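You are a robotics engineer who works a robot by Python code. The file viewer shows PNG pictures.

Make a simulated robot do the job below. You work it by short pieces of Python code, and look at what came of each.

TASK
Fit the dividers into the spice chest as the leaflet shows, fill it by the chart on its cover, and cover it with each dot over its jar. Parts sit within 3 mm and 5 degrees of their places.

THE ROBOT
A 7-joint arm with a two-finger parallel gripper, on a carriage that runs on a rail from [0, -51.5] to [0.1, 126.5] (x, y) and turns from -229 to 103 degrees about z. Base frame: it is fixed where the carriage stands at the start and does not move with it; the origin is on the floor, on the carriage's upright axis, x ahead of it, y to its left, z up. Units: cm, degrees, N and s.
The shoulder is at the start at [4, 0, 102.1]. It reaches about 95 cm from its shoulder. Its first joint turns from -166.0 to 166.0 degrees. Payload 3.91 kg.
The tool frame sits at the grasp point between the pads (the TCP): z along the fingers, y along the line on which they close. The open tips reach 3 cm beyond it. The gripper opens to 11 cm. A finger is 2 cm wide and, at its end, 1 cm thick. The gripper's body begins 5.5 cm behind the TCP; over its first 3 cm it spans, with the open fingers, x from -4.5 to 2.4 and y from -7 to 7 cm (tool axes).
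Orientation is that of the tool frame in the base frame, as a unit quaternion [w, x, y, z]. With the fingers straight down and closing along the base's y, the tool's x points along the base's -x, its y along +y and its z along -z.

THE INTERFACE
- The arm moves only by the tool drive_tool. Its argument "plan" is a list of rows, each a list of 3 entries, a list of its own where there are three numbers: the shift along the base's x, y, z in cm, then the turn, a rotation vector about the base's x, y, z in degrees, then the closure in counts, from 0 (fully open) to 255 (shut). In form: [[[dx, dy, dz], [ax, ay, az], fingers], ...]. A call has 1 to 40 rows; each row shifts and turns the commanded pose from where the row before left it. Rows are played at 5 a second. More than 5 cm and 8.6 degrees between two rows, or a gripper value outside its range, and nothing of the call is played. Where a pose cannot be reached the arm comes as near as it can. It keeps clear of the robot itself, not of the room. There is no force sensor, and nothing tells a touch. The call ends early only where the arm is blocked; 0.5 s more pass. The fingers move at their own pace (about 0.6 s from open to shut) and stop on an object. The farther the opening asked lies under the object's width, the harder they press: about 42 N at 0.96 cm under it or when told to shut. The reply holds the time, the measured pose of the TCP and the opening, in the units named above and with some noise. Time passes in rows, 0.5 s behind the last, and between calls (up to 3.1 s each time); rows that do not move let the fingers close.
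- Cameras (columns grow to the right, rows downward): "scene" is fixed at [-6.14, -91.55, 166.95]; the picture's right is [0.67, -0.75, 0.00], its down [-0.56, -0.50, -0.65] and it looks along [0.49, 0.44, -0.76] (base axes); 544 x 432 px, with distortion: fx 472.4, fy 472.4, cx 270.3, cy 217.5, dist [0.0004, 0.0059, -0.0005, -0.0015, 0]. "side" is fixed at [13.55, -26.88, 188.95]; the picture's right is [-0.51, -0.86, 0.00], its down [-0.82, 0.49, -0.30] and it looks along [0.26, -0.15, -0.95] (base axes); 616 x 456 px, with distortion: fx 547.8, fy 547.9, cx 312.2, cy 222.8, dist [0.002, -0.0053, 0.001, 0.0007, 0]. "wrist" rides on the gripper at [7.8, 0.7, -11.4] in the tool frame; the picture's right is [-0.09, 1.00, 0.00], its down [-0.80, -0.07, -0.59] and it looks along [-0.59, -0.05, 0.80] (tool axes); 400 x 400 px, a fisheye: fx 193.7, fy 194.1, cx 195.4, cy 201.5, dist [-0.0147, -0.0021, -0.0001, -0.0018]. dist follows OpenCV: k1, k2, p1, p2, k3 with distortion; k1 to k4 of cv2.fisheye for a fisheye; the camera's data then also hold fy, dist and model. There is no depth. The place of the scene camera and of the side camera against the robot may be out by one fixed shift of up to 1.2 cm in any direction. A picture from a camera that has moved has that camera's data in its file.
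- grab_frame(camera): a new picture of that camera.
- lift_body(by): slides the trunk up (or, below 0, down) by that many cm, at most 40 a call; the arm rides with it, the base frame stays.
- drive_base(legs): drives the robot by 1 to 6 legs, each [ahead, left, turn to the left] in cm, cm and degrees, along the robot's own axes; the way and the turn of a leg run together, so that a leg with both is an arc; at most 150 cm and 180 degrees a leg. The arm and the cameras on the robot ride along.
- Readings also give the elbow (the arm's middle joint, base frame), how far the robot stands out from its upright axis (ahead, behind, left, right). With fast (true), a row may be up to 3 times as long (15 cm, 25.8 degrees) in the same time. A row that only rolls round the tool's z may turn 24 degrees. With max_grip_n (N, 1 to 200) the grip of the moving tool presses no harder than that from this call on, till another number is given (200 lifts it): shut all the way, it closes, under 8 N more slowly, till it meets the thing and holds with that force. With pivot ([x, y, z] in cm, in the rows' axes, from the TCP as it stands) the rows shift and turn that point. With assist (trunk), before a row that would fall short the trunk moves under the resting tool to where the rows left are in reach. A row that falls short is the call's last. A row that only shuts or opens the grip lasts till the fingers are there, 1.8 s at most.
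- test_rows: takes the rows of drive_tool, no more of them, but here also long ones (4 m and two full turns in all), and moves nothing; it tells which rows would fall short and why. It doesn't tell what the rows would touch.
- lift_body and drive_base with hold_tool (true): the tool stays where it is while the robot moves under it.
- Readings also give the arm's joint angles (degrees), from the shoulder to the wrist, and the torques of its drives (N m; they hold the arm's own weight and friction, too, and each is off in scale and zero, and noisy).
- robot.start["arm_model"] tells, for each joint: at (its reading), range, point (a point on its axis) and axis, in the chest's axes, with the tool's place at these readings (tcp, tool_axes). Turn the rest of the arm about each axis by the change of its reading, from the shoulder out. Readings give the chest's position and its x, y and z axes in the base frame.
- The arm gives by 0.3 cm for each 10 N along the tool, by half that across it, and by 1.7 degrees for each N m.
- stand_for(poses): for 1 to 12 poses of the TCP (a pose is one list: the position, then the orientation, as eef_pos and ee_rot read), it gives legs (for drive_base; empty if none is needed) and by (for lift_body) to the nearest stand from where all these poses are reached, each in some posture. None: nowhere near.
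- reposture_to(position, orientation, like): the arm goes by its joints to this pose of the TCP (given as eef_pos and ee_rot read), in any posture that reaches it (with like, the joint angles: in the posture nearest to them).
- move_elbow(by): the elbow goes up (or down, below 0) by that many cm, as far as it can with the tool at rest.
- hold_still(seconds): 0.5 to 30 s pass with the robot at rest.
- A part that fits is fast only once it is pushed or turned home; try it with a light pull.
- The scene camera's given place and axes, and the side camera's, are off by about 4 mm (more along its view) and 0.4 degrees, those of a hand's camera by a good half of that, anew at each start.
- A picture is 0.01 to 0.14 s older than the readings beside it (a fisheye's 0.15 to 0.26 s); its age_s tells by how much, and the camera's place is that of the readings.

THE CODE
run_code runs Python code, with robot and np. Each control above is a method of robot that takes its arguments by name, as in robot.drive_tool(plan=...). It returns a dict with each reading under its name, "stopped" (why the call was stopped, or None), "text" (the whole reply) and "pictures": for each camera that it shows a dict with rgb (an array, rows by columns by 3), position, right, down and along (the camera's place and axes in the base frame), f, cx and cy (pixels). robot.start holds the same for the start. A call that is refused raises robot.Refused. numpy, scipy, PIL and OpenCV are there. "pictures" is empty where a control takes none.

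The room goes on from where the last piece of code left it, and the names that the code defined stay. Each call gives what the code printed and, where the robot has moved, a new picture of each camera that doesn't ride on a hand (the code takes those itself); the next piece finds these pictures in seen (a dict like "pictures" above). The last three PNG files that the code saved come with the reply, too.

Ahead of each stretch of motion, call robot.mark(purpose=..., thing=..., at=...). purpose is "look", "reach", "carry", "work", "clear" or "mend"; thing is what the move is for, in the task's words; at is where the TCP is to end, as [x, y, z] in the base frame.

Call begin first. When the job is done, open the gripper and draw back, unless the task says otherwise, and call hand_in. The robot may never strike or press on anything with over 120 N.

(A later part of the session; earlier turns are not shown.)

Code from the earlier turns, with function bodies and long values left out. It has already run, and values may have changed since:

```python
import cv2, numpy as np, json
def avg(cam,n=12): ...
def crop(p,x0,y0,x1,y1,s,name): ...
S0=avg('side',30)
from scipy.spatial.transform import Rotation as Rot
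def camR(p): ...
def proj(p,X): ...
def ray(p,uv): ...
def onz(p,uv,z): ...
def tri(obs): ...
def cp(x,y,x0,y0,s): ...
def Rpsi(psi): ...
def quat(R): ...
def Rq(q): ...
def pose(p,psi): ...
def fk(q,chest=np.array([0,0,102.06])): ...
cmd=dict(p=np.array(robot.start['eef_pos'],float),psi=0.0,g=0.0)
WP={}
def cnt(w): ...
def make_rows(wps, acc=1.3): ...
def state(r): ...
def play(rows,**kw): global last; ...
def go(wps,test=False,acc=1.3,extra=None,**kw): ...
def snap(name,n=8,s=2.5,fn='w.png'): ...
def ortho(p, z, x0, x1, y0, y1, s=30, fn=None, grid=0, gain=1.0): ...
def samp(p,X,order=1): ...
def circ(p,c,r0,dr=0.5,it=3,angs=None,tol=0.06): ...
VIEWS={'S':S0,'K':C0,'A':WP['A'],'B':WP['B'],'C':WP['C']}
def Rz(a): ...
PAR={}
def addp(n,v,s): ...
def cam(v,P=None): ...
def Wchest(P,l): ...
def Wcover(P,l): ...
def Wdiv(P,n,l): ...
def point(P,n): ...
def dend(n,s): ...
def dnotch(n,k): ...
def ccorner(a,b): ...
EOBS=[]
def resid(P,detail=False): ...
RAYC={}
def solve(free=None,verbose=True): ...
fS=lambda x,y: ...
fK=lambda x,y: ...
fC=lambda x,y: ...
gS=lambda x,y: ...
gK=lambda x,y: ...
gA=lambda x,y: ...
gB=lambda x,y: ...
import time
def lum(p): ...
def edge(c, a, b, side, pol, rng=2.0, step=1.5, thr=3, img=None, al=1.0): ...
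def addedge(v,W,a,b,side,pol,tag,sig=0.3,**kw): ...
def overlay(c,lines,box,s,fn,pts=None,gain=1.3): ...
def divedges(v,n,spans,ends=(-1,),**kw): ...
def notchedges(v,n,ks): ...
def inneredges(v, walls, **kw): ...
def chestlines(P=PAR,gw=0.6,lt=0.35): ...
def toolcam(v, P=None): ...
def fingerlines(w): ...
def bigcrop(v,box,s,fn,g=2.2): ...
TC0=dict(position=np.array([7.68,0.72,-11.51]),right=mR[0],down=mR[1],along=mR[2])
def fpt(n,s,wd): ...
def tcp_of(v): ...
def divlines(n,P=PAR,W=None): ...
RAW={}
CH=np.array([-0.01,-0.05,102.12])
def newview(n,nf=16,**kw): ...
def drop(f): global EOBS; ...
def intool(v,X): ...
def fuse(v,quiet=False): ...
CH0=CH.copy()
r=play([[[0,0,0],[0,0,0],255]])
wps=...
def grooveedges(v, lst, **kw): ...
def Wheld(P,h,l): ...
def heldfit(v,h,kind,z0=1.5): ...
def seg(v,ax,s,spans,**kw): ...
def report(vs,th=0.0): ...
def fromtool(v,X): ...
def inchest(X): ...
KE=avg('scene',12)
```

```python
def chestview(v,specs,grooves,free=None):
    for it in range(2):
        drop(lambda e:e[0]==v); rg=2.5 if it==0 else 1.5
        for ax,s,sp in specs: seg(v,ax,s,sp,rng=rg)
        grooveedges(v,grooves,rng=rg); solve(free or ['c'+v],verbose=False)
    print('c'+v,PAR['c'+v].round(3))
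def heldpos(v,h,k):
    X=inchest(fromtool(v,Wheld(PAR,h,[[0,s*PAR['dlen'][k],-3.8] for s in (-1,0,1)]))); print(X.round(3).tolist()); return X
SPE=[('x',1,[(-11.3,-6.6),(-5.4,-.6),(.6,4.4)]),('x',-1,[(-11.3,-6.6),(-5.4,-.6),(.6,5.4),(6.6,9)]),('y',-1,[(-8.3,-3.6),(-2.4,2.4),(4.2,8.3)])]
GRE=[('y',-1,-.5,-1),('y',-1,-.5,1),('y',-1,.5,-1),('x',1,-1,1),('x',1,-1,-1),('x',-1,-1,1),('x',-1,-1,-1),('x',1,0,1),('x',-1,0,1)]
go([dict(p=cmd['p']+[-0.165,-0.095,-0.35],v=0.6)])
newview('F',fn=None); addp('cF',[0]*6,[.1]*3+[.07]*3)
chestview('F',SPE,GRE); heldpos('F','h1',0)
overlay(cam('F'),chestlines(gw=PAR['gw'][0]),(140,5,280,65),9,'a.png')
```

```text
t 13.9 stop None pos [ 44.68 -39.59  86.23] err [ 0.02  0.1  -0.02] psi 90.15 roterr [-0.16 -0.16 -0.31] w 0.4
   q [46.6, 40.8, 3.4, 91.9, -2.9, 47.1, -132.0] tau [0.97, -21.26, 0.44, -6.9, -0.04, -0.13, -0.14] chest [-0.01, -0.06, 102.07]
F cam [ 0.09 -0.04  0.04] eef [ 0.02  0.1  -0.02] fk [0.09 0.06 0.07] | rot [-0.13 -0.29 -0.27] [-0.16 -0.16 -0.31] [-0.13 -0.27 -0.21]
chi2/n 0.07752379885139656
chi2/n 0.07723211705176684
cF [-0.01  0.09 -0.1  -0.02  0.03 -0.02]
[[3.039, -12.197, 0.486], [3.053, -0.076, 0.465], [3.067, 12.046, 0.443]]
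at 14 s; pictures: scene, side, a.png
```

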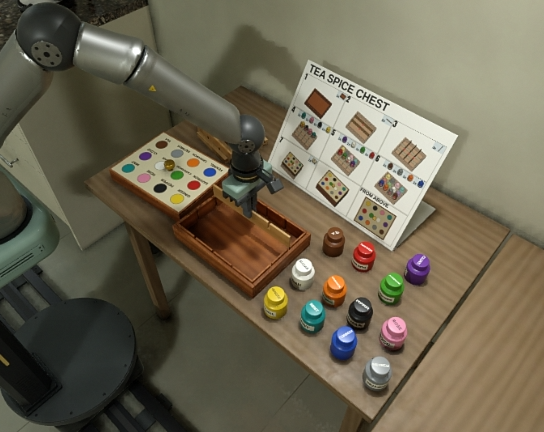

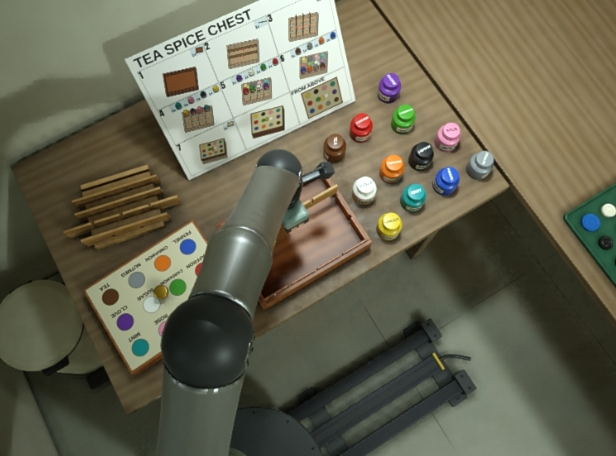

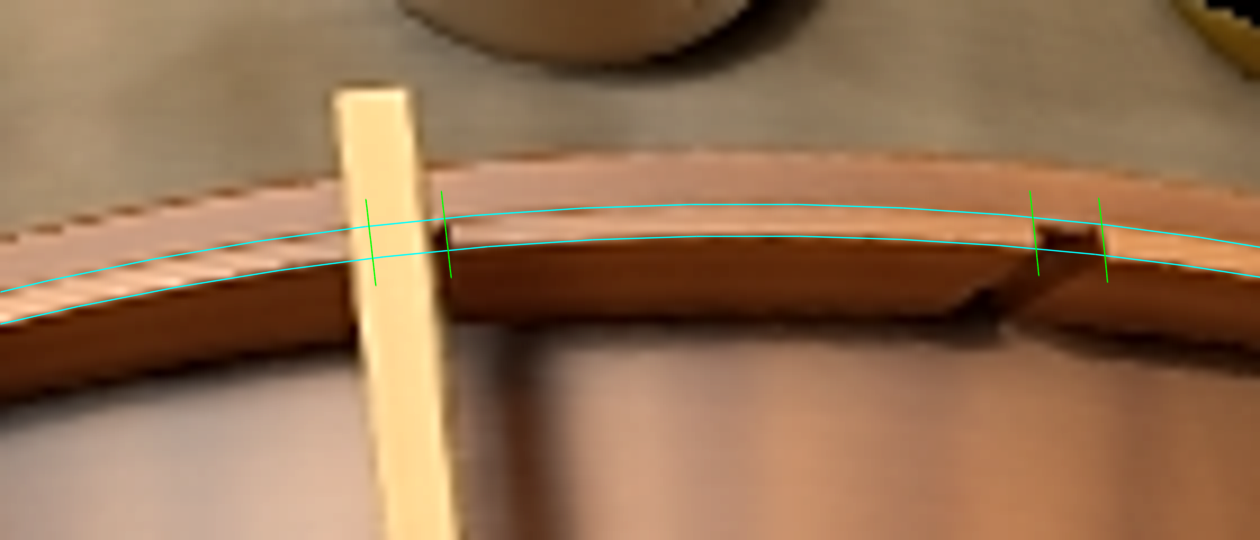

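```python
r=robot.grab_frame(camera='wrist'); p=r['pictures']['wrist']; print(r['text'],p['position'],RAW['F']['position'],p['age_s'],WP['F']['age_s'])
p2=avg('wrist',16); print(np.abs(p2['rgb'].astype(float)-WP['F']['rgb']).mean(),np.abs(p2['rgb'].astype(float)-WP['E']['rgb']).mean())
r=robot.hold_still(seconds=0.5); last=r; state(r)
newview('F2',fn=None); addp('cF2',[0]*6,[.1]*3+[.07]*3); print(np.abs(WP['F2']['rgb'].astype(float)-WP['F']['rgb']).mean())
chestview('F2',SPE,GRE); heldpos('F2','h1',0)
```

```text
taken [ 43.95 -47.39  97.81] [ 43.95 -47.39  97.81] 0.201 0.201
1.573075 3.5191416666666666
t 14.4 stop None pos [ 44.68 -39.57  86.26] err [0.02 0.12 0.01] psi 90.15 roterr [-0.16 -0.16 -0.31] w 0.4
   q [46.5, 40.8, 3.4, 91.9, -2.9, 47.1, -132.0] tau [0.61, -21.06, 0.33, -7.17, -0.03, -0.05, -0.09] chest [-0.01, -0.05, 102.07]
F2 cam [ 0.1  -0.02  0.07] eef [0.02 0.12 0.01] fk [0.16 0.13 0.07] | rot [-0.15 -0.3  -0.27] [-0.16 -0.16 -0.31] [-0.13 -0.27 -0.11]
3.3732208333333333
chi2/n 0.07754204488659504
chi2/n 0.07801202008952411
cF2 [ 0.09 -0.16  0.04 -0.    0.02  0.01]
[[2.962, -12.262, 0.239], [2.975, -0.141, 0.213], [2.988, 11.981, 0.187]]
at 14 s; pictures: scene, side
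```

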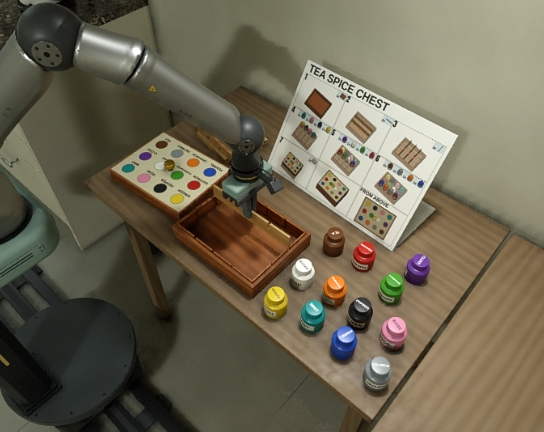

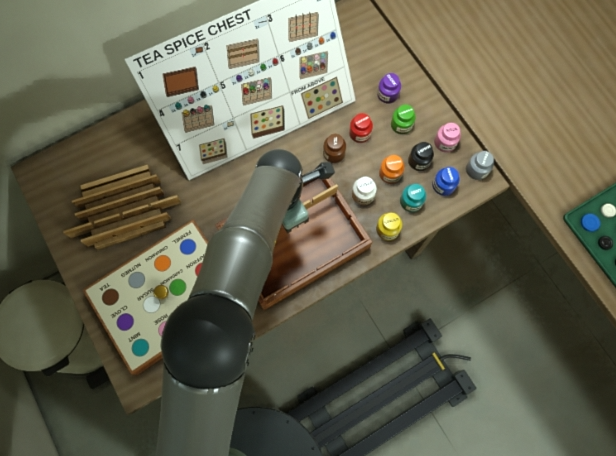

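```python
drop(lambda e:e[0]=='F'); del VIEWS['F']; PAR.pop('cF')
LAGD={}
for v,a,b,dp in [('A',[.5,-42.5,110.5],[37,-39,97],35),('B',[37,-39,97],[50,-28,94],23),('C',[50,-28,94],[70.5,-13.2,88.5],20),('D',[0,0,1],[0,0,0],0),('E',[46,-37.5,88.5],[44.82,-39.6,86.6],0.15)]:
    d=np.array(b,float)-a; n=np.linalg.norm(d); LAGD[v]=(d/n,dp/n); addp('lag'+v,0.12,0.12)
def cam(v,P=None):
    P=P or PAR; p=dict(VIEWS[v]); R=camR(p); t=np.array(p['position'],float)
    if v in LAGD:
        l=P['lag'+v][0]; Q=Rz(-l*LAGD[v][1]); t=p['tcp']-l*LAGD[v][0]+Q@(t-p['tcp']); R=R@Q.T
    ds=[P['c'+v]] if 'c'+v in P else []
    if p['model']=='fisheye': ds=ds+[P['mount']]
    for d in ds:
        t=t+d[:3]@R; R=Rot.from_rotvec(np.radians(d[3:])).as_matrix().T@R
    p['position']=t; p['right'],p['down'],p['along']=R; return p
addp('cF2',[0]*6,[.05]*3+[.07]*3); PAR['cF2'][:]=[0.09,-0.16,0.04,0,0,0]
t0=time.time(); solve(); print(time.time()-t0); heldpos('F2','h1',0)
overlay(cam('F2'),chestlines(gw=PAR['gw'][0]),(140,5,280,65),9,'a.png')
KE=avg('scene',12); crop(KE,200,175,320,270,10,'b.png')
```

```text
mount [-0.248, -0.158, 0.352, -0.342, -0.172, 0.026] +- [0.01, 0.07, 0.07, 0.06, 0.06, 0.05]
cS [0.485, 0.251, -0.127, -0.388, -0.067, -0.166] +- [0.25, 0.31, 0.16, 0.15, 0.12, 0.06]
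cK [0.103, 0.754, 0.661, 0.016, 0.026, 0.005] +- [0.22, 0.19, 0.22, 0.09, 0.11, 0.07]
cA [0.003, 0.023, -0.001, -0.02, -0.075, -0.023] +- [0.03, 0.03, 0.03, 0.06, 0.05, 0.05]
cB [-0.005, 0.007, -0.016, -0.017, 0.017, -0.014] +- [0.03, 0.03, 0.03, 0.06, 0.05, 0.06]
cC [-0.028, 0.014, -0.053, -0.001, 0.02, -0.046] +- [0.03, 0.03, 0.03, 0.06, 0.05, 0.05]
cover [43.872, -10.945, 79.687, 4.152] +- [0.04, 0.07, 0.07, 0.07]
pitch [6.036] +- [0.01]
chest [41.756, -39.589, 80.736, -0.036] +- [0.04, 0.06, 0.08, 0.06]
inner [8.848, 11.835] +- [0.02, 0.02]
dz [80.192] +- [0.07]
dlen [12.091, 9.147] +- [0.02, 0.02]
dth [0.489] +- [0.0]
L1 [72.707, -12.666, -11.89] +- [0.04, 0.07, 0.09]
S1 [69.781, -12.005, -11.917] +- [0.04, 0.07, 0.09]
S2 [66.831, -11.399, -11.875] +- [0.04, 0.07, 0.1]
L2 [63.876, -10.842, -11.883] +- [0.04, 0.07, 0.08]
S3 [60.939, -10.166, -11.863] +- [0.04, 0.07, 0.1]
nw [0.631] +- [0.02]
ftip [0.959, 0.069, 2.92] +- [0.08, 0.03, 0.1]
fstep [0.878, 1.487, 0.2] +- [0.09, 0.04, 0.12]
fbk [-0.837, 0.043, 2.896] +- [0.09, 0.04, 0.11]
scr1 [2.375, 2.469, -6.428] +- [0.09, 0.05, 0.11]
scr2 [2.377, 4.49, -6.431] +- [0.09, 0.09, 0.11]
cD [0.039, 0.015, 0.018, 0.007, -0.011, 0.096] +- [0.03, 0.03, 0.04, 0.06, 0.06, 0.06]
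cE [-0.03, -0.001, 0.048, -0.03, 0.005, -0.048] +- [0.03, 0.04, 0.03, 0.06, 0.05, 0.06]
gw [0.68] +- [0.01]
h1 [0.06, -0.012, 1.501, -0.01, -0.0] +- [0.07, 0.01, 0.04, 0.15, 0.06]
cF2 [0.054, -0.078, 0.008, 0.024, 0.014, 0.036] +- [0.03, 0.03, 0.03, 0.06, 0.06, 0.06]
lagA [0.108] +- [0.06]
lagB [0.074] +- [0.04]
lagC [0.074] +- [0.05]
lagD [0.065] +- [0.05]
lagE [0.157] +- [0.05]
chi2/n 0.08448359313379598
14.76023817062378
[[2.963, -12.234, 0.245], [2.977, -0.143, 0.212], [2.991, 11.948, 0.179]]
at 14 s; pictures: a.png, b.png
```

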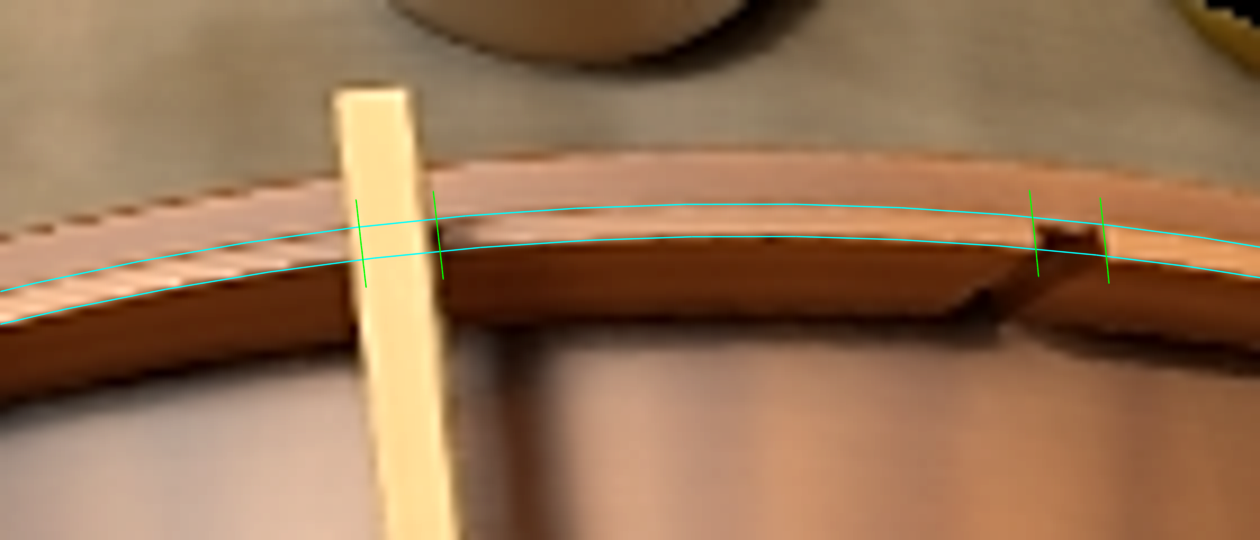

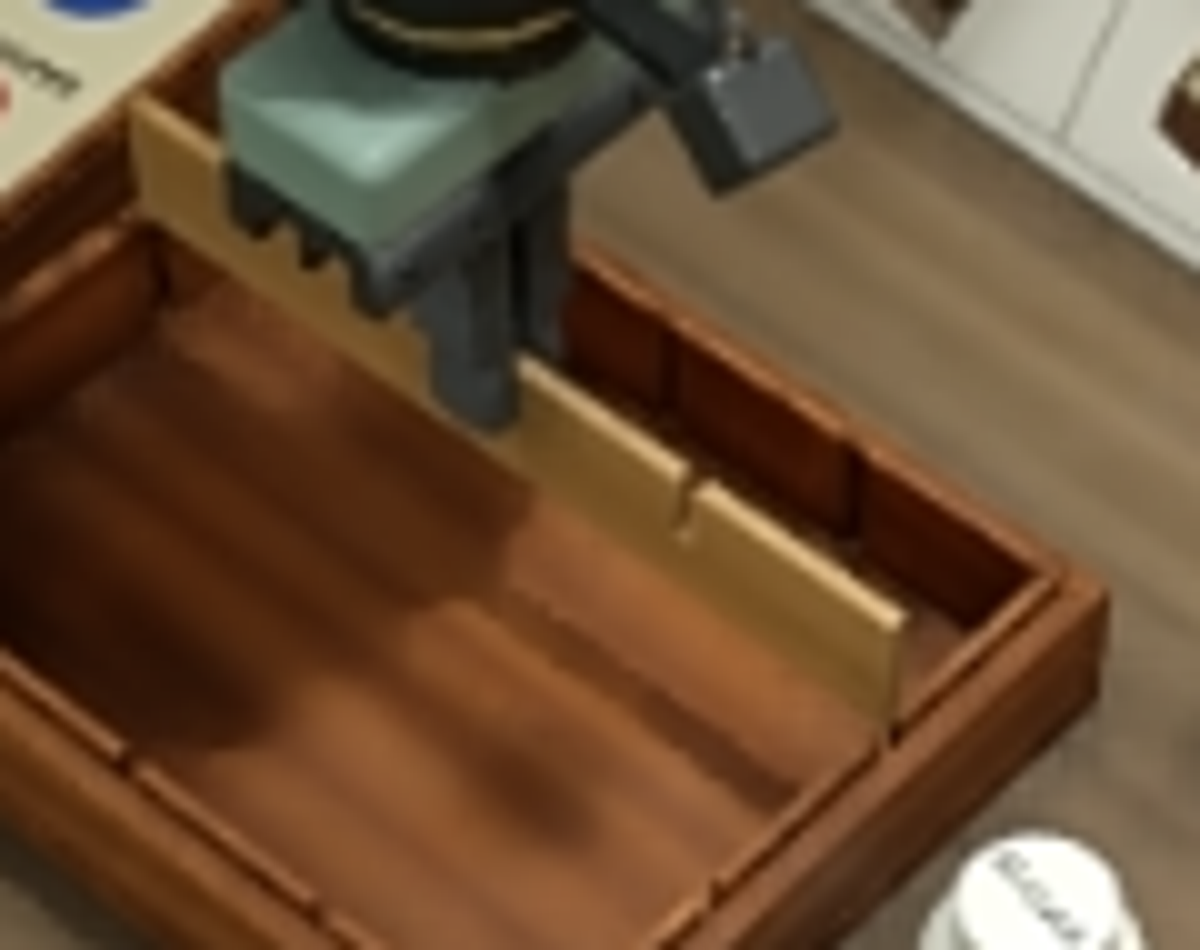

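```python
def Z(n=1): return [[[0,0,0],[0,0,0],int(cmd['g'])] for i in range(n)]
def rows_of(ds,g=None): return [[[float(x) for x in d[:3]],[0,0,float(d[3]) if len(d)>3 else 0.],int(cmd['g'] if g is None else g)] for d in ds]
play(rows_of([[.04,.135,-.05],[0,0,-.2],[0,0,-.3],[0,0,-.35],[0,0,-.3],[0,0,0],[0,0,0]]))
newview('G',fn=None); addp('cG',[0]*6,[.06]*3+[.07]*3)
chestview('G',SPE,GRE); heldpos('G','h1',0)
d=np.abs(WP['G']['rgb'].astype(float)-WP['F2']['rgb'])
overlay(cam('G'),chestlines(gw=PAR['gw'][0]),(140,5,280,65),9,'a.png')
KE=avg('scene',12); crop(KE,200,175,320,270,10,'b.png')
```

```text
t 15.9 stop None pos [ 44.79 -39.57  85.11] err [ 0.09 -0.01  0.06] psi 90.15 roterr [ 0.32  0.   -0.15] w 0.4
   q [46.6, 42.0, 3.4, 91.9, -2.9, 46.3, -132.0] tau [0.38, -20.83, 0.36, -6.91, -0.08, -0.09, -0.04] chest [-0.01, -0.05, 102.07]
G cam [0.12 0.   0.02] eef [ 0.09 -0.01  0.06] fk [ 0.02 -0.01  0.08] | rot [ 0.25 -0.12 -0.12] [ 0.32  0.   -0.15] [ 0.21 -0.04 -0.21]
chi2/n 0.07591597239664598
chi2/n 0.07659035988805354
cG [ 0.04 -0.03  0.    0.04 -0.01  0.04]
[[2.968, -12.132, -0.997], [2.97, -0.042, -0.949], [2.973, 12.049, -0.901]]
at 16 s; pictures: scene, side, a.png, b.png
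```

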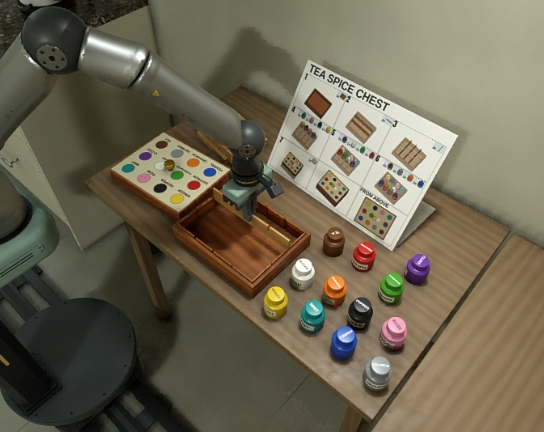

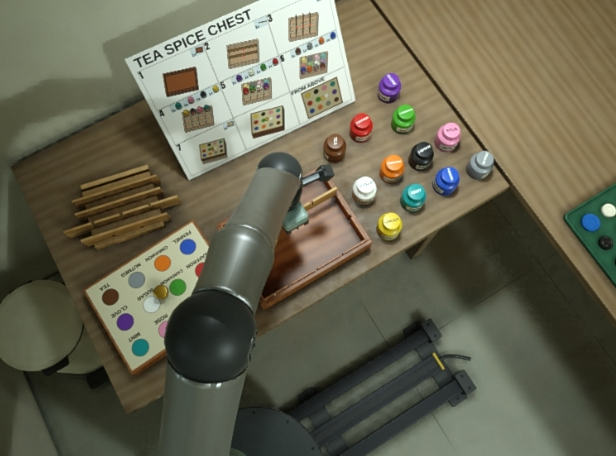

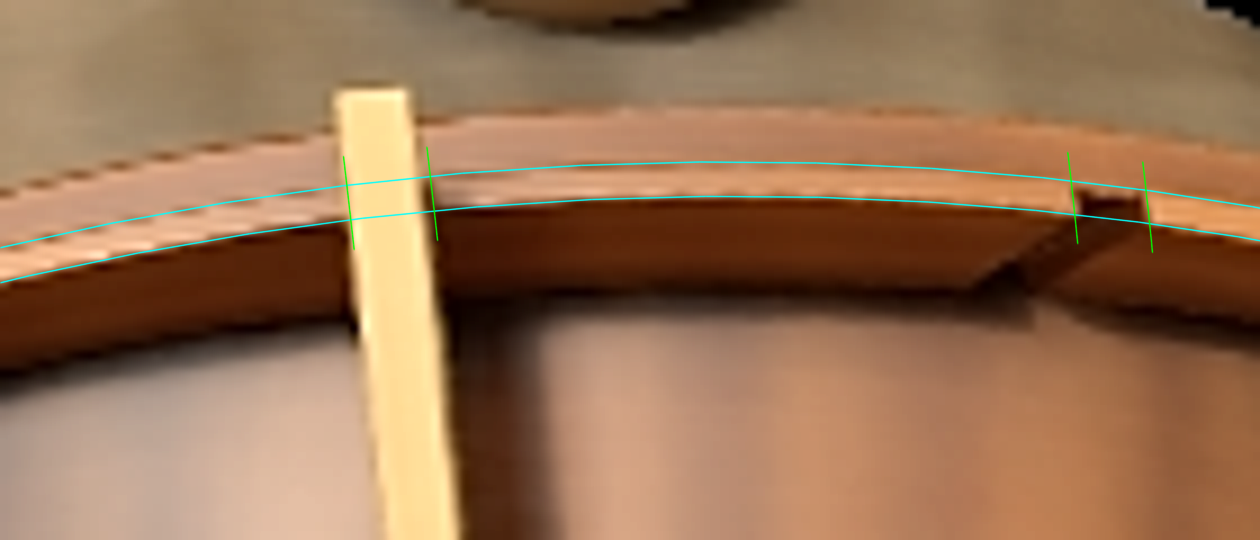

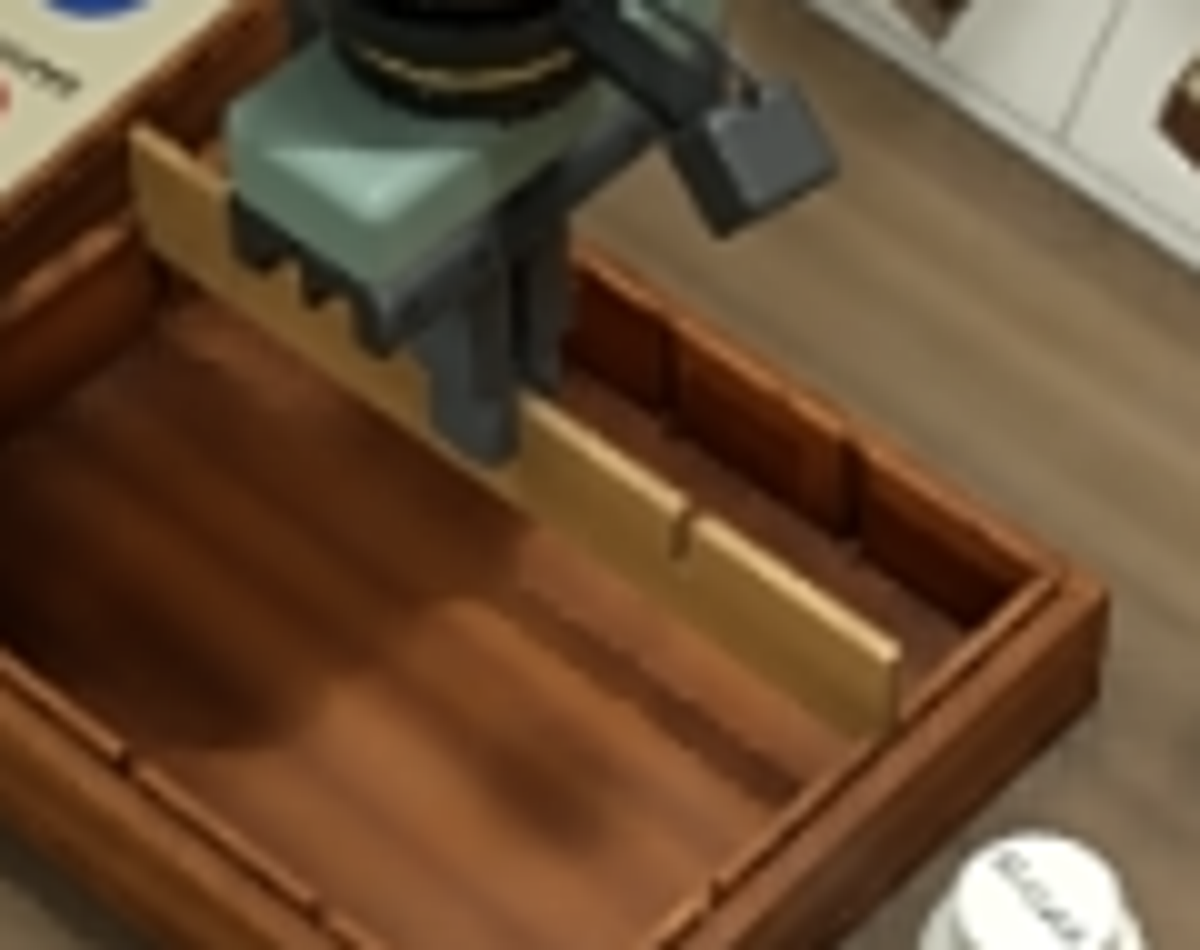

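```python
def zon(v,uv,xy):
    c=cam(v); zs=np.linspace(-6,1,701); X=Wchest(PAR,np.c_[np.full(701,xy[0]),np.full(701,xy[1]),zs]); d=np.linalg.norm(proj(c,X)-uv,axis=1); return round(zs[d.argmin()],2),round(d.min(),2)
hx,hy=PAR['inner']
print(zon('E',cp(205,272,100,5,6),(hx,-hy)),zon('E',cp(1197,262,100,5,6),(-hx,-hy)),zon('B',cp(178,160,70,0,6),(hx,-hy)),zon('B',cp(1328,430,70,0,6),(-hx,hy)),zon('A',cp(148,655,80,50,6),(hx,-hy)),zon('A',cp(355,132,80,50,6),(-hx,-hy)),zon('K',gK(797,450),(hx,hy)))
play(rows_of([[0.03,.03,-.45],[0,0,-.8],[0,0,-.75],[0,0,-.45],[0,0,-.25],[0,0,-.15],[0,0,0],[0,0,0]]))
newview('H',fn=None); addp('cH',[0]*6,[.06]*3+[.07]*3)
chestview('H',[('x',1,[(-11.3,-6.6),(-5.4,-.6)]),('x',-1,[(-11.3,-6.6),(-5.4,-.6),(.6,4.4)]),SPE[2]],GRE[:-2]); heldpos('H','h1',0)
overlay(cam('H'),chestlines(gw=PAR['gw'][0]),(80,0,350,235),4,'a.png')
KE=avg('scene',12); crop(KE,200,175,320,270,10,'b.png')
```

```text
(np.float64(-4.36), np.float64(0.29)) (np.float64(-3.87), np.float64(2.89)) (np.float64(-5.05), np.float64(1.07)) (np.float64(-3.72), np.float64(0.49)) (np.float64(-3.9), np.float64(0.34)) (np.float64(-3.36), np.float64(2.88)) (np.float64(-4.01), np.float64(0.05))
t 17.6 stop None pos [ 44.69 -39.47  82.23] err [-0.04  0.06  0.03] psi 90.15 roterr [ 0.32  0.   -0.15] w 0.4
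   q [46.6, 44.8, 3.4, 92.2, -3.3, 43.3, -131.7] tau [0.69, -21.01, 0.48, -6.6, -0.11, -0.18, -0.08] chest [-0.01, -0.05, 102.07]
H cam [ 0.07 -0.01 -0.03] eef [-0.04  0.06  0.03] fk [-0.05 -0.02  0.01] | rot [ 0.25 -0.15 -0.17] [ 0.32  0.   -0.15] [ 0.24  0.05 -0.22]
chi2/n 0.07526593293766849
chi2/n 0.07431684848560934
cH [-0.02 -0.05 -0.01  0.02  0.    0.01]
[[2.978, -12.118, -3.908], [2.978, -0.027, -3.854], [2.978, 12.064, -3.8]]
at 18 s; pictures: scene, side, a.png, b.png
```

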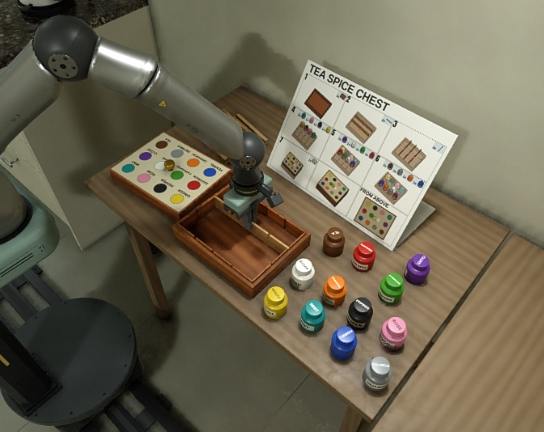

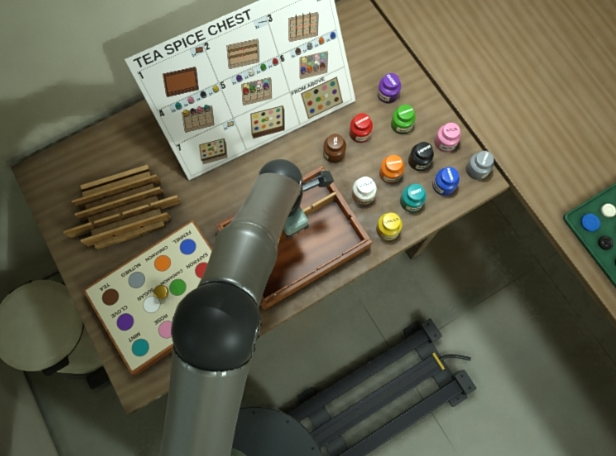

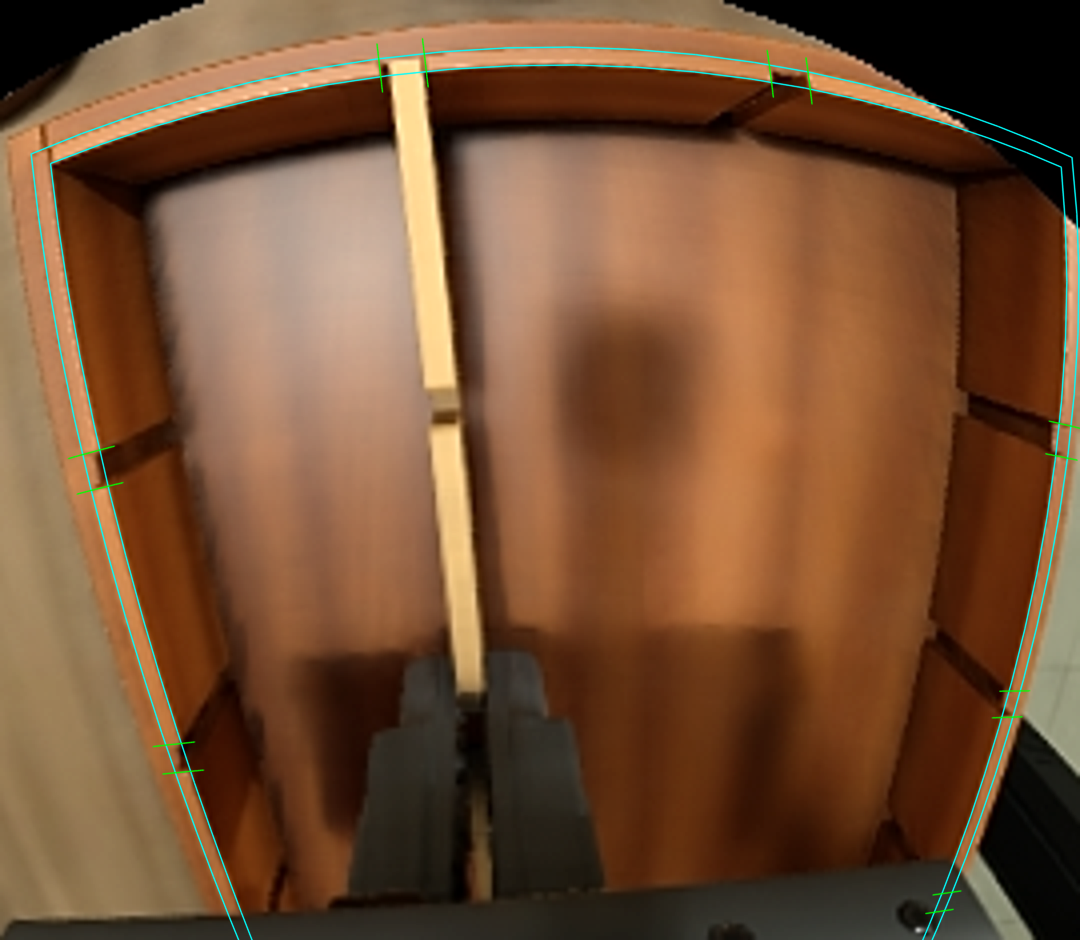

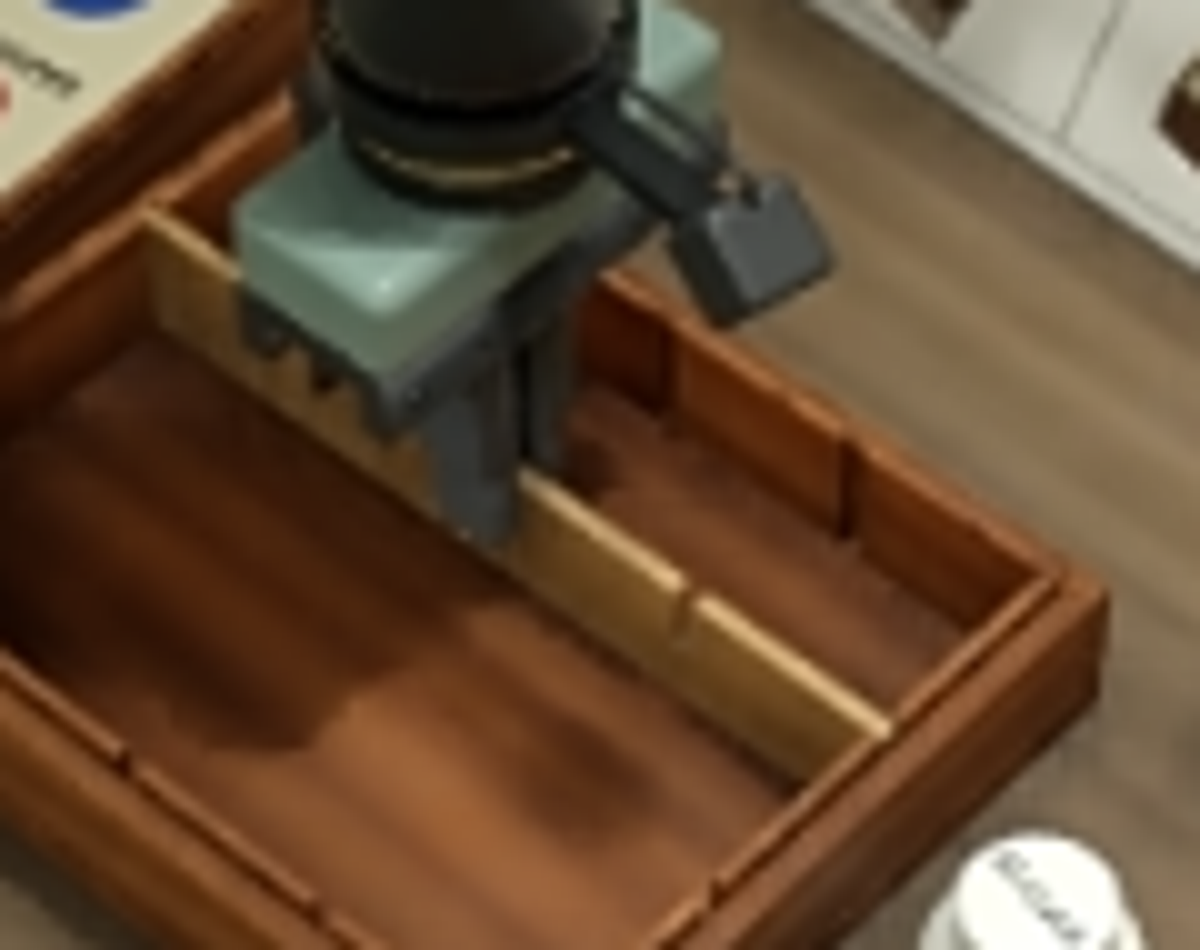

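```python
robot.mark(purpose='work',thing='first long divider',at=[44.73,-39.53,81.9])
play(rows_of([[0,0,-.15],[0,0,-.15],[0,0,0],[0,0,0]]))
newview('I',fn=None); addp('cI',[0]*6,[.06]*3+[.07]*3)
SPH=[('x',1,[(-11.3,-6.6),(-5.4,-.6)]),('x',-1,[(-11.3,-6.6),(-5.4,-.6),(.6,4.4)]),('y',-1,[(-7.3,-3.6),(-2.4,2.4),(4.2,8.3)])]
chestview('I',SPH,GRE[:-2]); heldpos('I','h1',0)
```

```text
t 18.5 stop None pos [ 44.7  -39.52  82.01] err [-0.02  0.01  0.11] psi 90.15 roterr [ 0.    0.   -0.15] w 0.4
   q [46.4, 45.0, 3.3, 92.2, -3.4, 42.9, -131.5] tau [1.15, -19.03, 0.94, -5.84, 0.14, 0.23, -0.21] chest [-0.02, -0.04, 102.07]
I cam [ 0.05 -0.1   0.14] eef [-0.02  0.01  0.11] fk [ 0.06 -0.01  0.11] | rot [-0.02 -0.1  -0.2 ] [ 0.    0.   -0.15] [ 0.02 -0.01 -0.22]
chi2/n 0.07732562527465074
chi2/n 0.07290125508648222
cI [ 0.01 -0.03 -0.03  0.01 -0.    0.04]
[[2.997, -12.16, -4.015], [3.006, -0.069, -4.016], [3.015, 12.022, -4.017]]
at 19 s; pictures: scene, side
```

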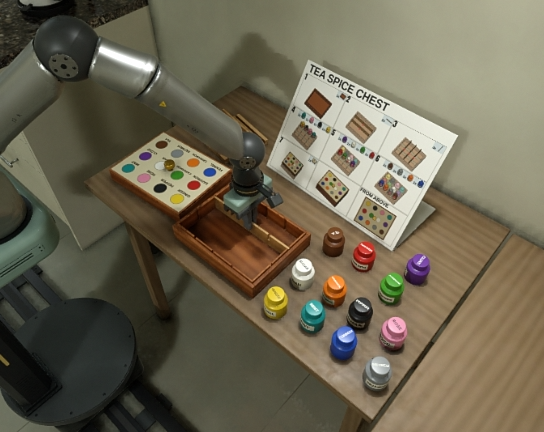

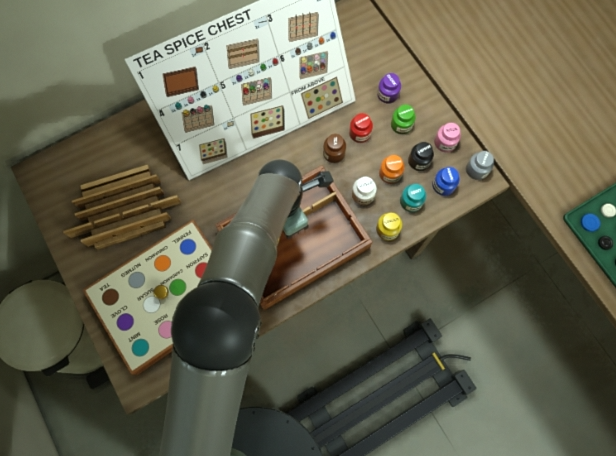

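```python
c=cam('H')
for uv in [(958,190),(958,380),(948,500),(935,610),(900,790)]:
    d=ray(c,cp(*uv,80,0,4))[0]@Rz(PAR['chest'][3]); o=inchest(c['position']); print((o+d*(-hx-o[0])/d[0]).round(2),end=' ')
print()
def shift(a,b,box):
    x0,y0,x1,y1=box; A=lum(a)[y0:y1,x0:x1].astype(np.float32); B=lum(b)[y0:y1,x0:x1].astype(np.float32)
    M=np.eye(2,3,dtype=np.float32); cc,M=cv2.findTransformECC(A,B,M,cv2.MOTION_TRANSLATION); return M[:,2].round(2),round(cc,3)
S1=avg('side',8); print(shift(S0,S1,(60,205,125,252)),shift(S0,S1,(125,190,185,240)),shift(S0,S1,(340,215,376,262)))
robot.mark(purpose='clear',thing='first long divider',at=[44.73,-39.53,86])
play(rows_of([[0,0,.1]],int(cnt(2.2))))
L2=PAR['L2']; tg=[L2[0]+0.03,L2[1]+0.03,81.6]
robot.mark(purpose='reach',thing='second long divider',at=tg)
go([dict(p=cmd['p']+[0,0,5.2],r=2.5),dict(p=[54,-21,88.5],psi=83,r=8),dict(p=[tg[0],tg[1],87],psi=78.0,r=2.2),dict(p=tg,v=1.8)],extra=Z(2))
newview('J',fn=None); addp('cJ',[0]*6,[.05]*3+[.07]*3)
overlay(cam('J'),sum([divlines(n) for n in ['S1','S2','L2','S3']],[]),(60,0,330,235),4,'a.png')
```

```text
[ -8.85 -11.38  -3.87] [-8.85 -6.56 -3.87] [-8.85 -3.52 -3.83] [-8.85 -0.63 -3.65] [-8.85  4.8  -3.36] 
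(array([0.09, 0.06], dtype=float32), 0.993) (array([-0.16,  0.19], dtype=float32), 0.969) (array([ 0.01, -0.01], dtype=float32), 1.0)
t 19.2 stop None pos [ 44.72 -39.4   81.99] err [-0.01  0.13 -0.01] psi 90.15 roterr [ 0.    0.   -0.15] w 2.18
   q [46.4, 44.9, 3.3, 92.5, -3.4, 42.7, -131.5] tau [0.73, -21.5, 0.5, -6.88, -0.06, -0.08, -0.1] chest [-0.01, -0.05, 102.06]
t 22.9 stop None pos [ 63.87 -10.78  81.76] err [-0.04  0.03  0.16] psi 78.0 roterr [-0.06  0.25  0.14] w 2.18
   q [11.3, 50.4, 1.9, 81.7, -2.0, 48.2, -87.0] tau [0.84, -23.33, 0.17, -6.58, -0.05, -0.14, -0.14] chest [-0.01, -0.05, 102.05]
J cam [0.06 0.05 0.06] eef [-0.04  0.03  0.16] fk [-0.02  0.1   0.01] | rot [0.06 0.13 0.25] [-0.06  0.25  0.14] [0.02 0.27 0.25]
at 23 s; pictures: scene, side, a.png
```

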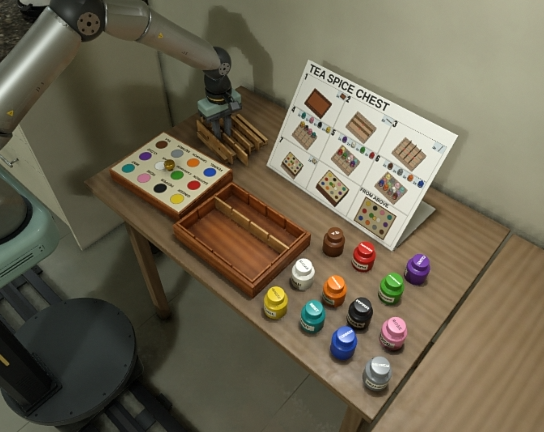

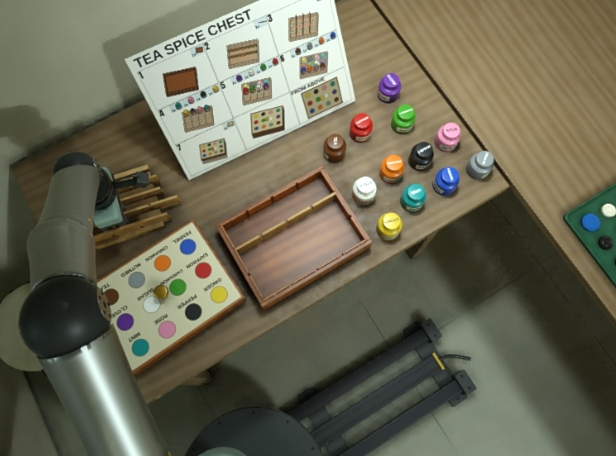

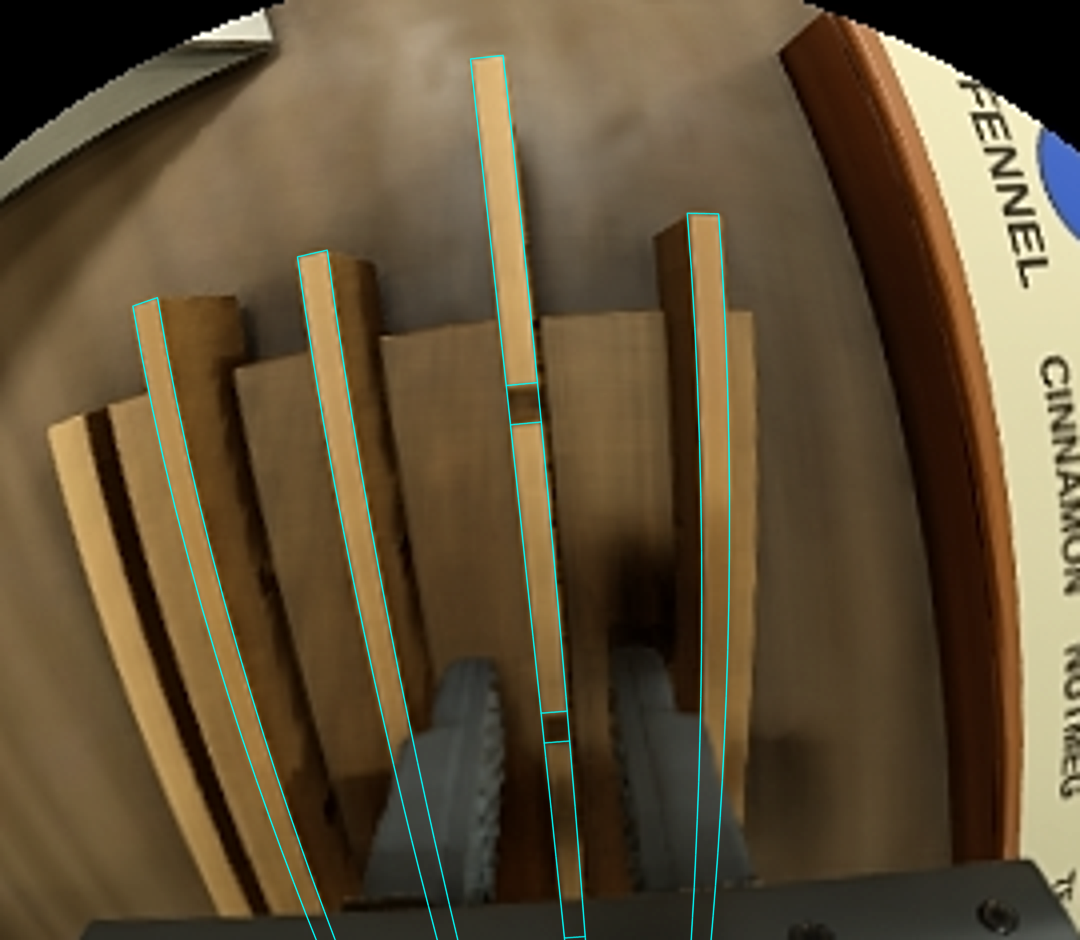

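```python
def rackview(v,ns,n):
    for it in range(2):
        drop(lambda e:e[0]==v)
        for m in ns:
            if m[0]=='L': divedges(v,m,[(-11.8,-6.6),(-5.4,-0.6)],rng=1.8); notchedges(v,m,[-1,0])
            else: divedges(v,m,[(-8.8,-5),(-5,-1.5)],rng=1.8)
        solve(['c'+v],verbose=False)
    X=intool(v,[Wdiv(PAR,n,[0,s,0]) for s in (-9,0,9)]); print('c'+v,PAR['c'+v].round(3),X.round(3).tolist()); return X
X=rackview('J',['S1','S2','L2','S3'],'L2')
r=play([[[0,0,0],[0,0,0],255]])
assert 0.15<r['width']<0.7
tg=np.array([38.72,-39.55+X[1,0]-0.03,86.35])
robot.mark(purpose='carry',thing='second long divider',at=[tg[0],tg[1],82.0])
go([dict(p=cmd['p']+[0,0,6.7],v=2.5,r=2),dict(p=[55,-19,88.8],psi=82,r=6),dict(p=[40,-37.7,88.3],psi=90,r=2.5),dict(p=tg,psi=90.15,v=2)],extra=Z(2))
newview('M',fn=None); addp('cM',[0]*6,[.06]*3+[.07]*3)
SPM=[('x',1,[(-11.3,-6.6),(-5.4,-.6),(.6,4.4)]),('x',-1,[(-11.3,-6.6),(-5.4,-.6),(.6,4.4)]),('y',-1,[(-8.3,-3.8),(-1.8,2.4),(3.8,8.3)])]
GRM=[('y',-1,-.5,-1),('x',1,-1,1),('x',1,-1,-1),('x',-1,-1,1),('x',-1,-1,-1),('x',1,0,1),('x',-1,0,1)]
chestview('M',SPM,GRM); heldfit('M','h2','L',X[1,2]); solve(['h2'])
heldpos('M','h2',0)
overlay(cam('M'),chestlines(gw=PAR['gw'][0]),(50,0,300,235),4,'a.png',np.concatenate([e[2] for e in EOBS if e[0] in('M','TM')]))
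```

```text
chi2/n 0.06967538645032748
chi2/n 0.06966179934020654
cJ [-0.02 -0.03  0.01  0.02  0.02  0.  ] [[9.081, 0.028, 1.45], [0.081, 0.011, 1.442], [-8.919, -0.006, 1.434]]
t 23.5 stop None pos [ 63.86 -10.79  81.77] err [-0.05  0.02  0.17] psi 78.0 roterr [-0.06  0.25  0.14] w 0.41
   q [11.3, 50.4, 1.9, 81.7, -2.0, 48.2, -87.0] tau [0.8, -22.54, 0.53, -7.27, -0.07, -0.06, -0.09] chest [-0.01, -0.05, 102.05]
t 27.3 stop None pos [ 38.63 -39.44  86.31] err [-0.09  0.06 -0.04] psi 90.15 roterr [ 0.    0.   -0.15] w 0.41
   q [51.0, 36.0, 3.2, 101.3, -2.8, 43.0, -136.3] tau [0.9, -18.91, 0.19, -7.25, -0.12, -0.1, -0.15] chest [-0.01, -0.05, 102.09]
M cam [0.2  0.1  0.05] eef [-0.09  0.06 -0.04] fk [ 0.    0.08 -0.07] | rot [ 0.12  0.07 -0.21] [ 0.    0.   -0.15] [ 0.15  0.17 -0.2 ]
chi2/n 0.06938450240746179
chi2/n 0.0692911175778708
cM [ 0.04 -0.05 -0.04  0.04  0.01  0.03]
h2 [0.055, -0.015, 1.465, -0.063, 0.003] +- [0.01, 0.01, 0.03, 0.14, 0.06]
chi2/n 0.06924704466850892
[[-3.061, -12.037, 0.29], [-3.056, 0.054, 0.315], [-3.052, 12.145, 0.339]]
at 27 s; pictures: scene, side, a.png
```

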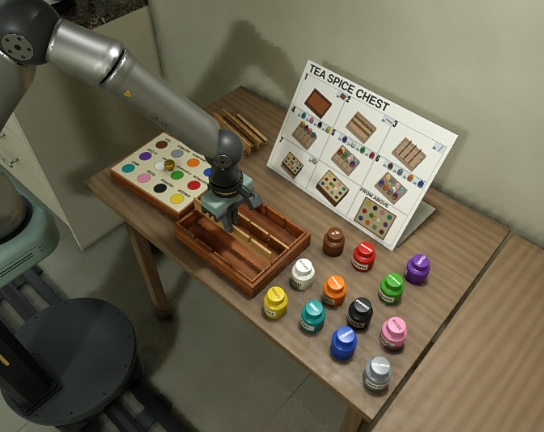

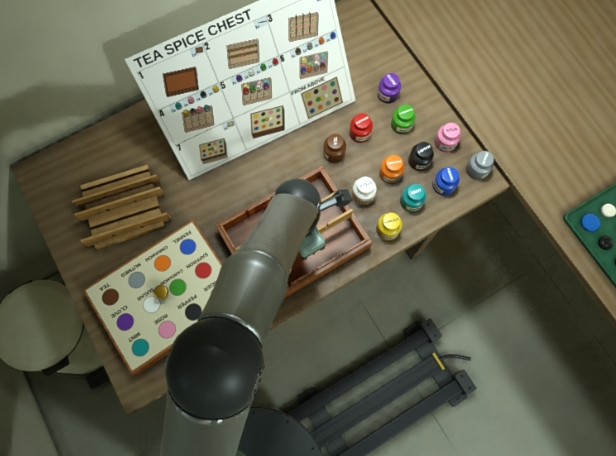

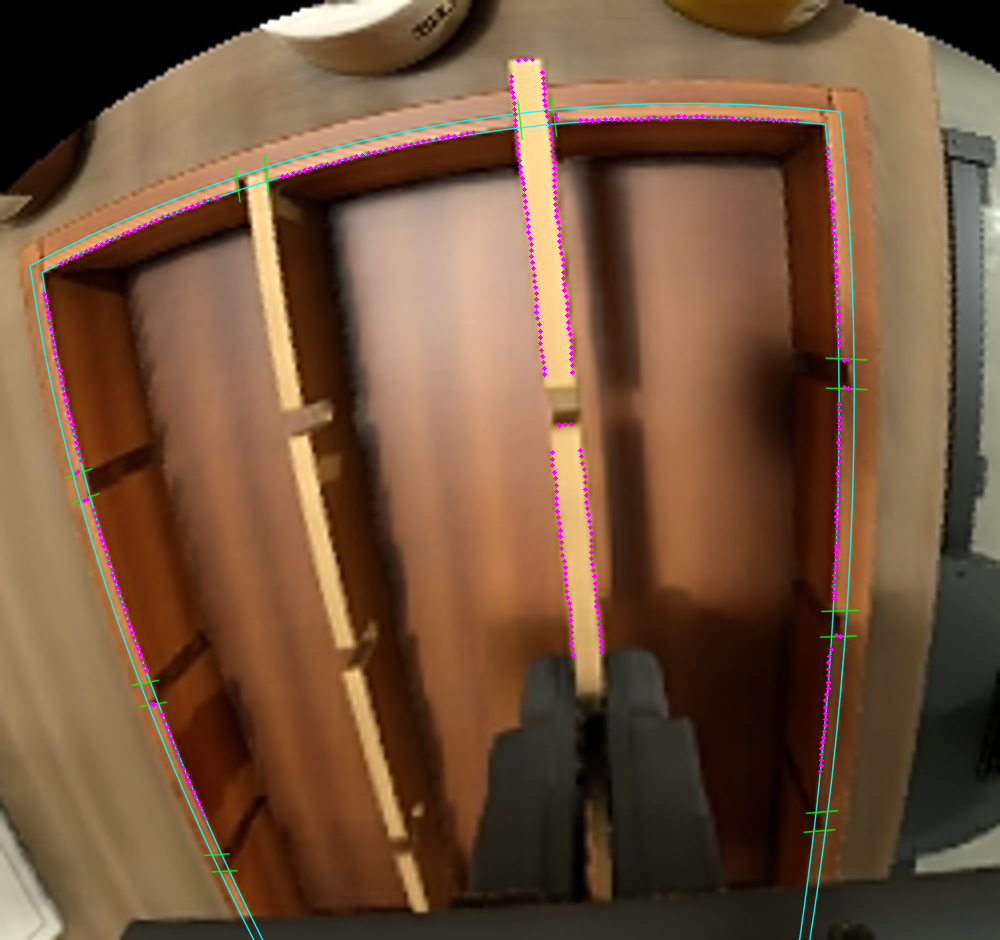

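```python
def heldshift(a,b):
    # picture shift of the held divider's near part between two views
    return np.abs(lum(WP[a])[12:60,170:192]-lum(WP[b])[12:60,170:192]).mean()
tau0=last['joint torques']
r=play(rows_of([[.05,-.055,-.1],[0,0,-.2],[0,0,-.3],[0,0,-.4],[0,0,-.3]]))
ok=abs(r['joint torques'][1]-tau0[1])<2.0 and r['eef_pos'][2]-cmd['p'][2]<0.25
print(ok)
if ok:
    robot.mark(purpose='carry',thing='second long divider',at=[cmd['p'][0],cmd['p'][1],81.9])
    play(rows_of([[0,0,-.5],[0,0,-.85],[0,0,-.8],[0,0,-.5],[0,0,-.3],[0,0,-.2],[0,0,0],[0,0,0]]))
newview('N',fn=None); addp('cN',[0]*6,[.06]*3+[.07]*3)
chestview('N',[('x',1,[(-10.3,-6.6),(-5.4,-.6)]),('x',-1,[(-11.3,-6.6),(-5.4,-.6)]),('y',-1,[(-8.3,-3.8),(-2.2,2.4),(3.8,6.3)])],GRM[:-2]); heldpos('N','h2',0)
overlay(cam('N'),chestlines(gw=PAR['gw'][0]),(30,0,320,235),4,'a.png')
```

```text
t 28.6 stop None pos [ 38.89 -39.42  85.18] err [0.12 0.13 0.13] psi 90.15 roterr [ 0.08  0.08 -0.15] w 0.41
   q [51.0, 37.4, 3.2, 101.2, -2.9, 41.7, -136.2] tau [0.55, -19.82, 0.44, -6.18, -0.08, -0.09, -0.1] chest [-0.0, -0.06, 102.09]
True
t 30.3 stop None pos [ 38.82 -39.52  82.08] err [0.05 0.03 0.18] psi 90.15 roterr [ 0.    0.   -0.15] w 0.41
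   q [50.8, 40.5, 3.0, 101.6, -3.4, 38.1, -135.8] tau [0.74, -18.5, 0.47, -5.18, -0.04, -0.13, -0.15] chest [-0.02, -0.04, 102.1]
N cam [0.15 0.01 0.23] eef [0.05 0.03 0.18] fk [0.02 0.05 0.1 ] | rot [ 0.05  0.04 -0.16] [ 0.    0.   -0.15] [-0.01  0.19 -0.19]
chi2/n 0.06817571657931261
chi2/n 0.06821259130316809
cN [ 0.07 -0.08 -0.03  0.03 -0.04  0.06]
[[-3.002, -12.156, -3.98], [-2.99, -0.065, -3.972], [-2.979, 12.026, -3.963]]
at 30 s; pictures: scene, side, a.png
```

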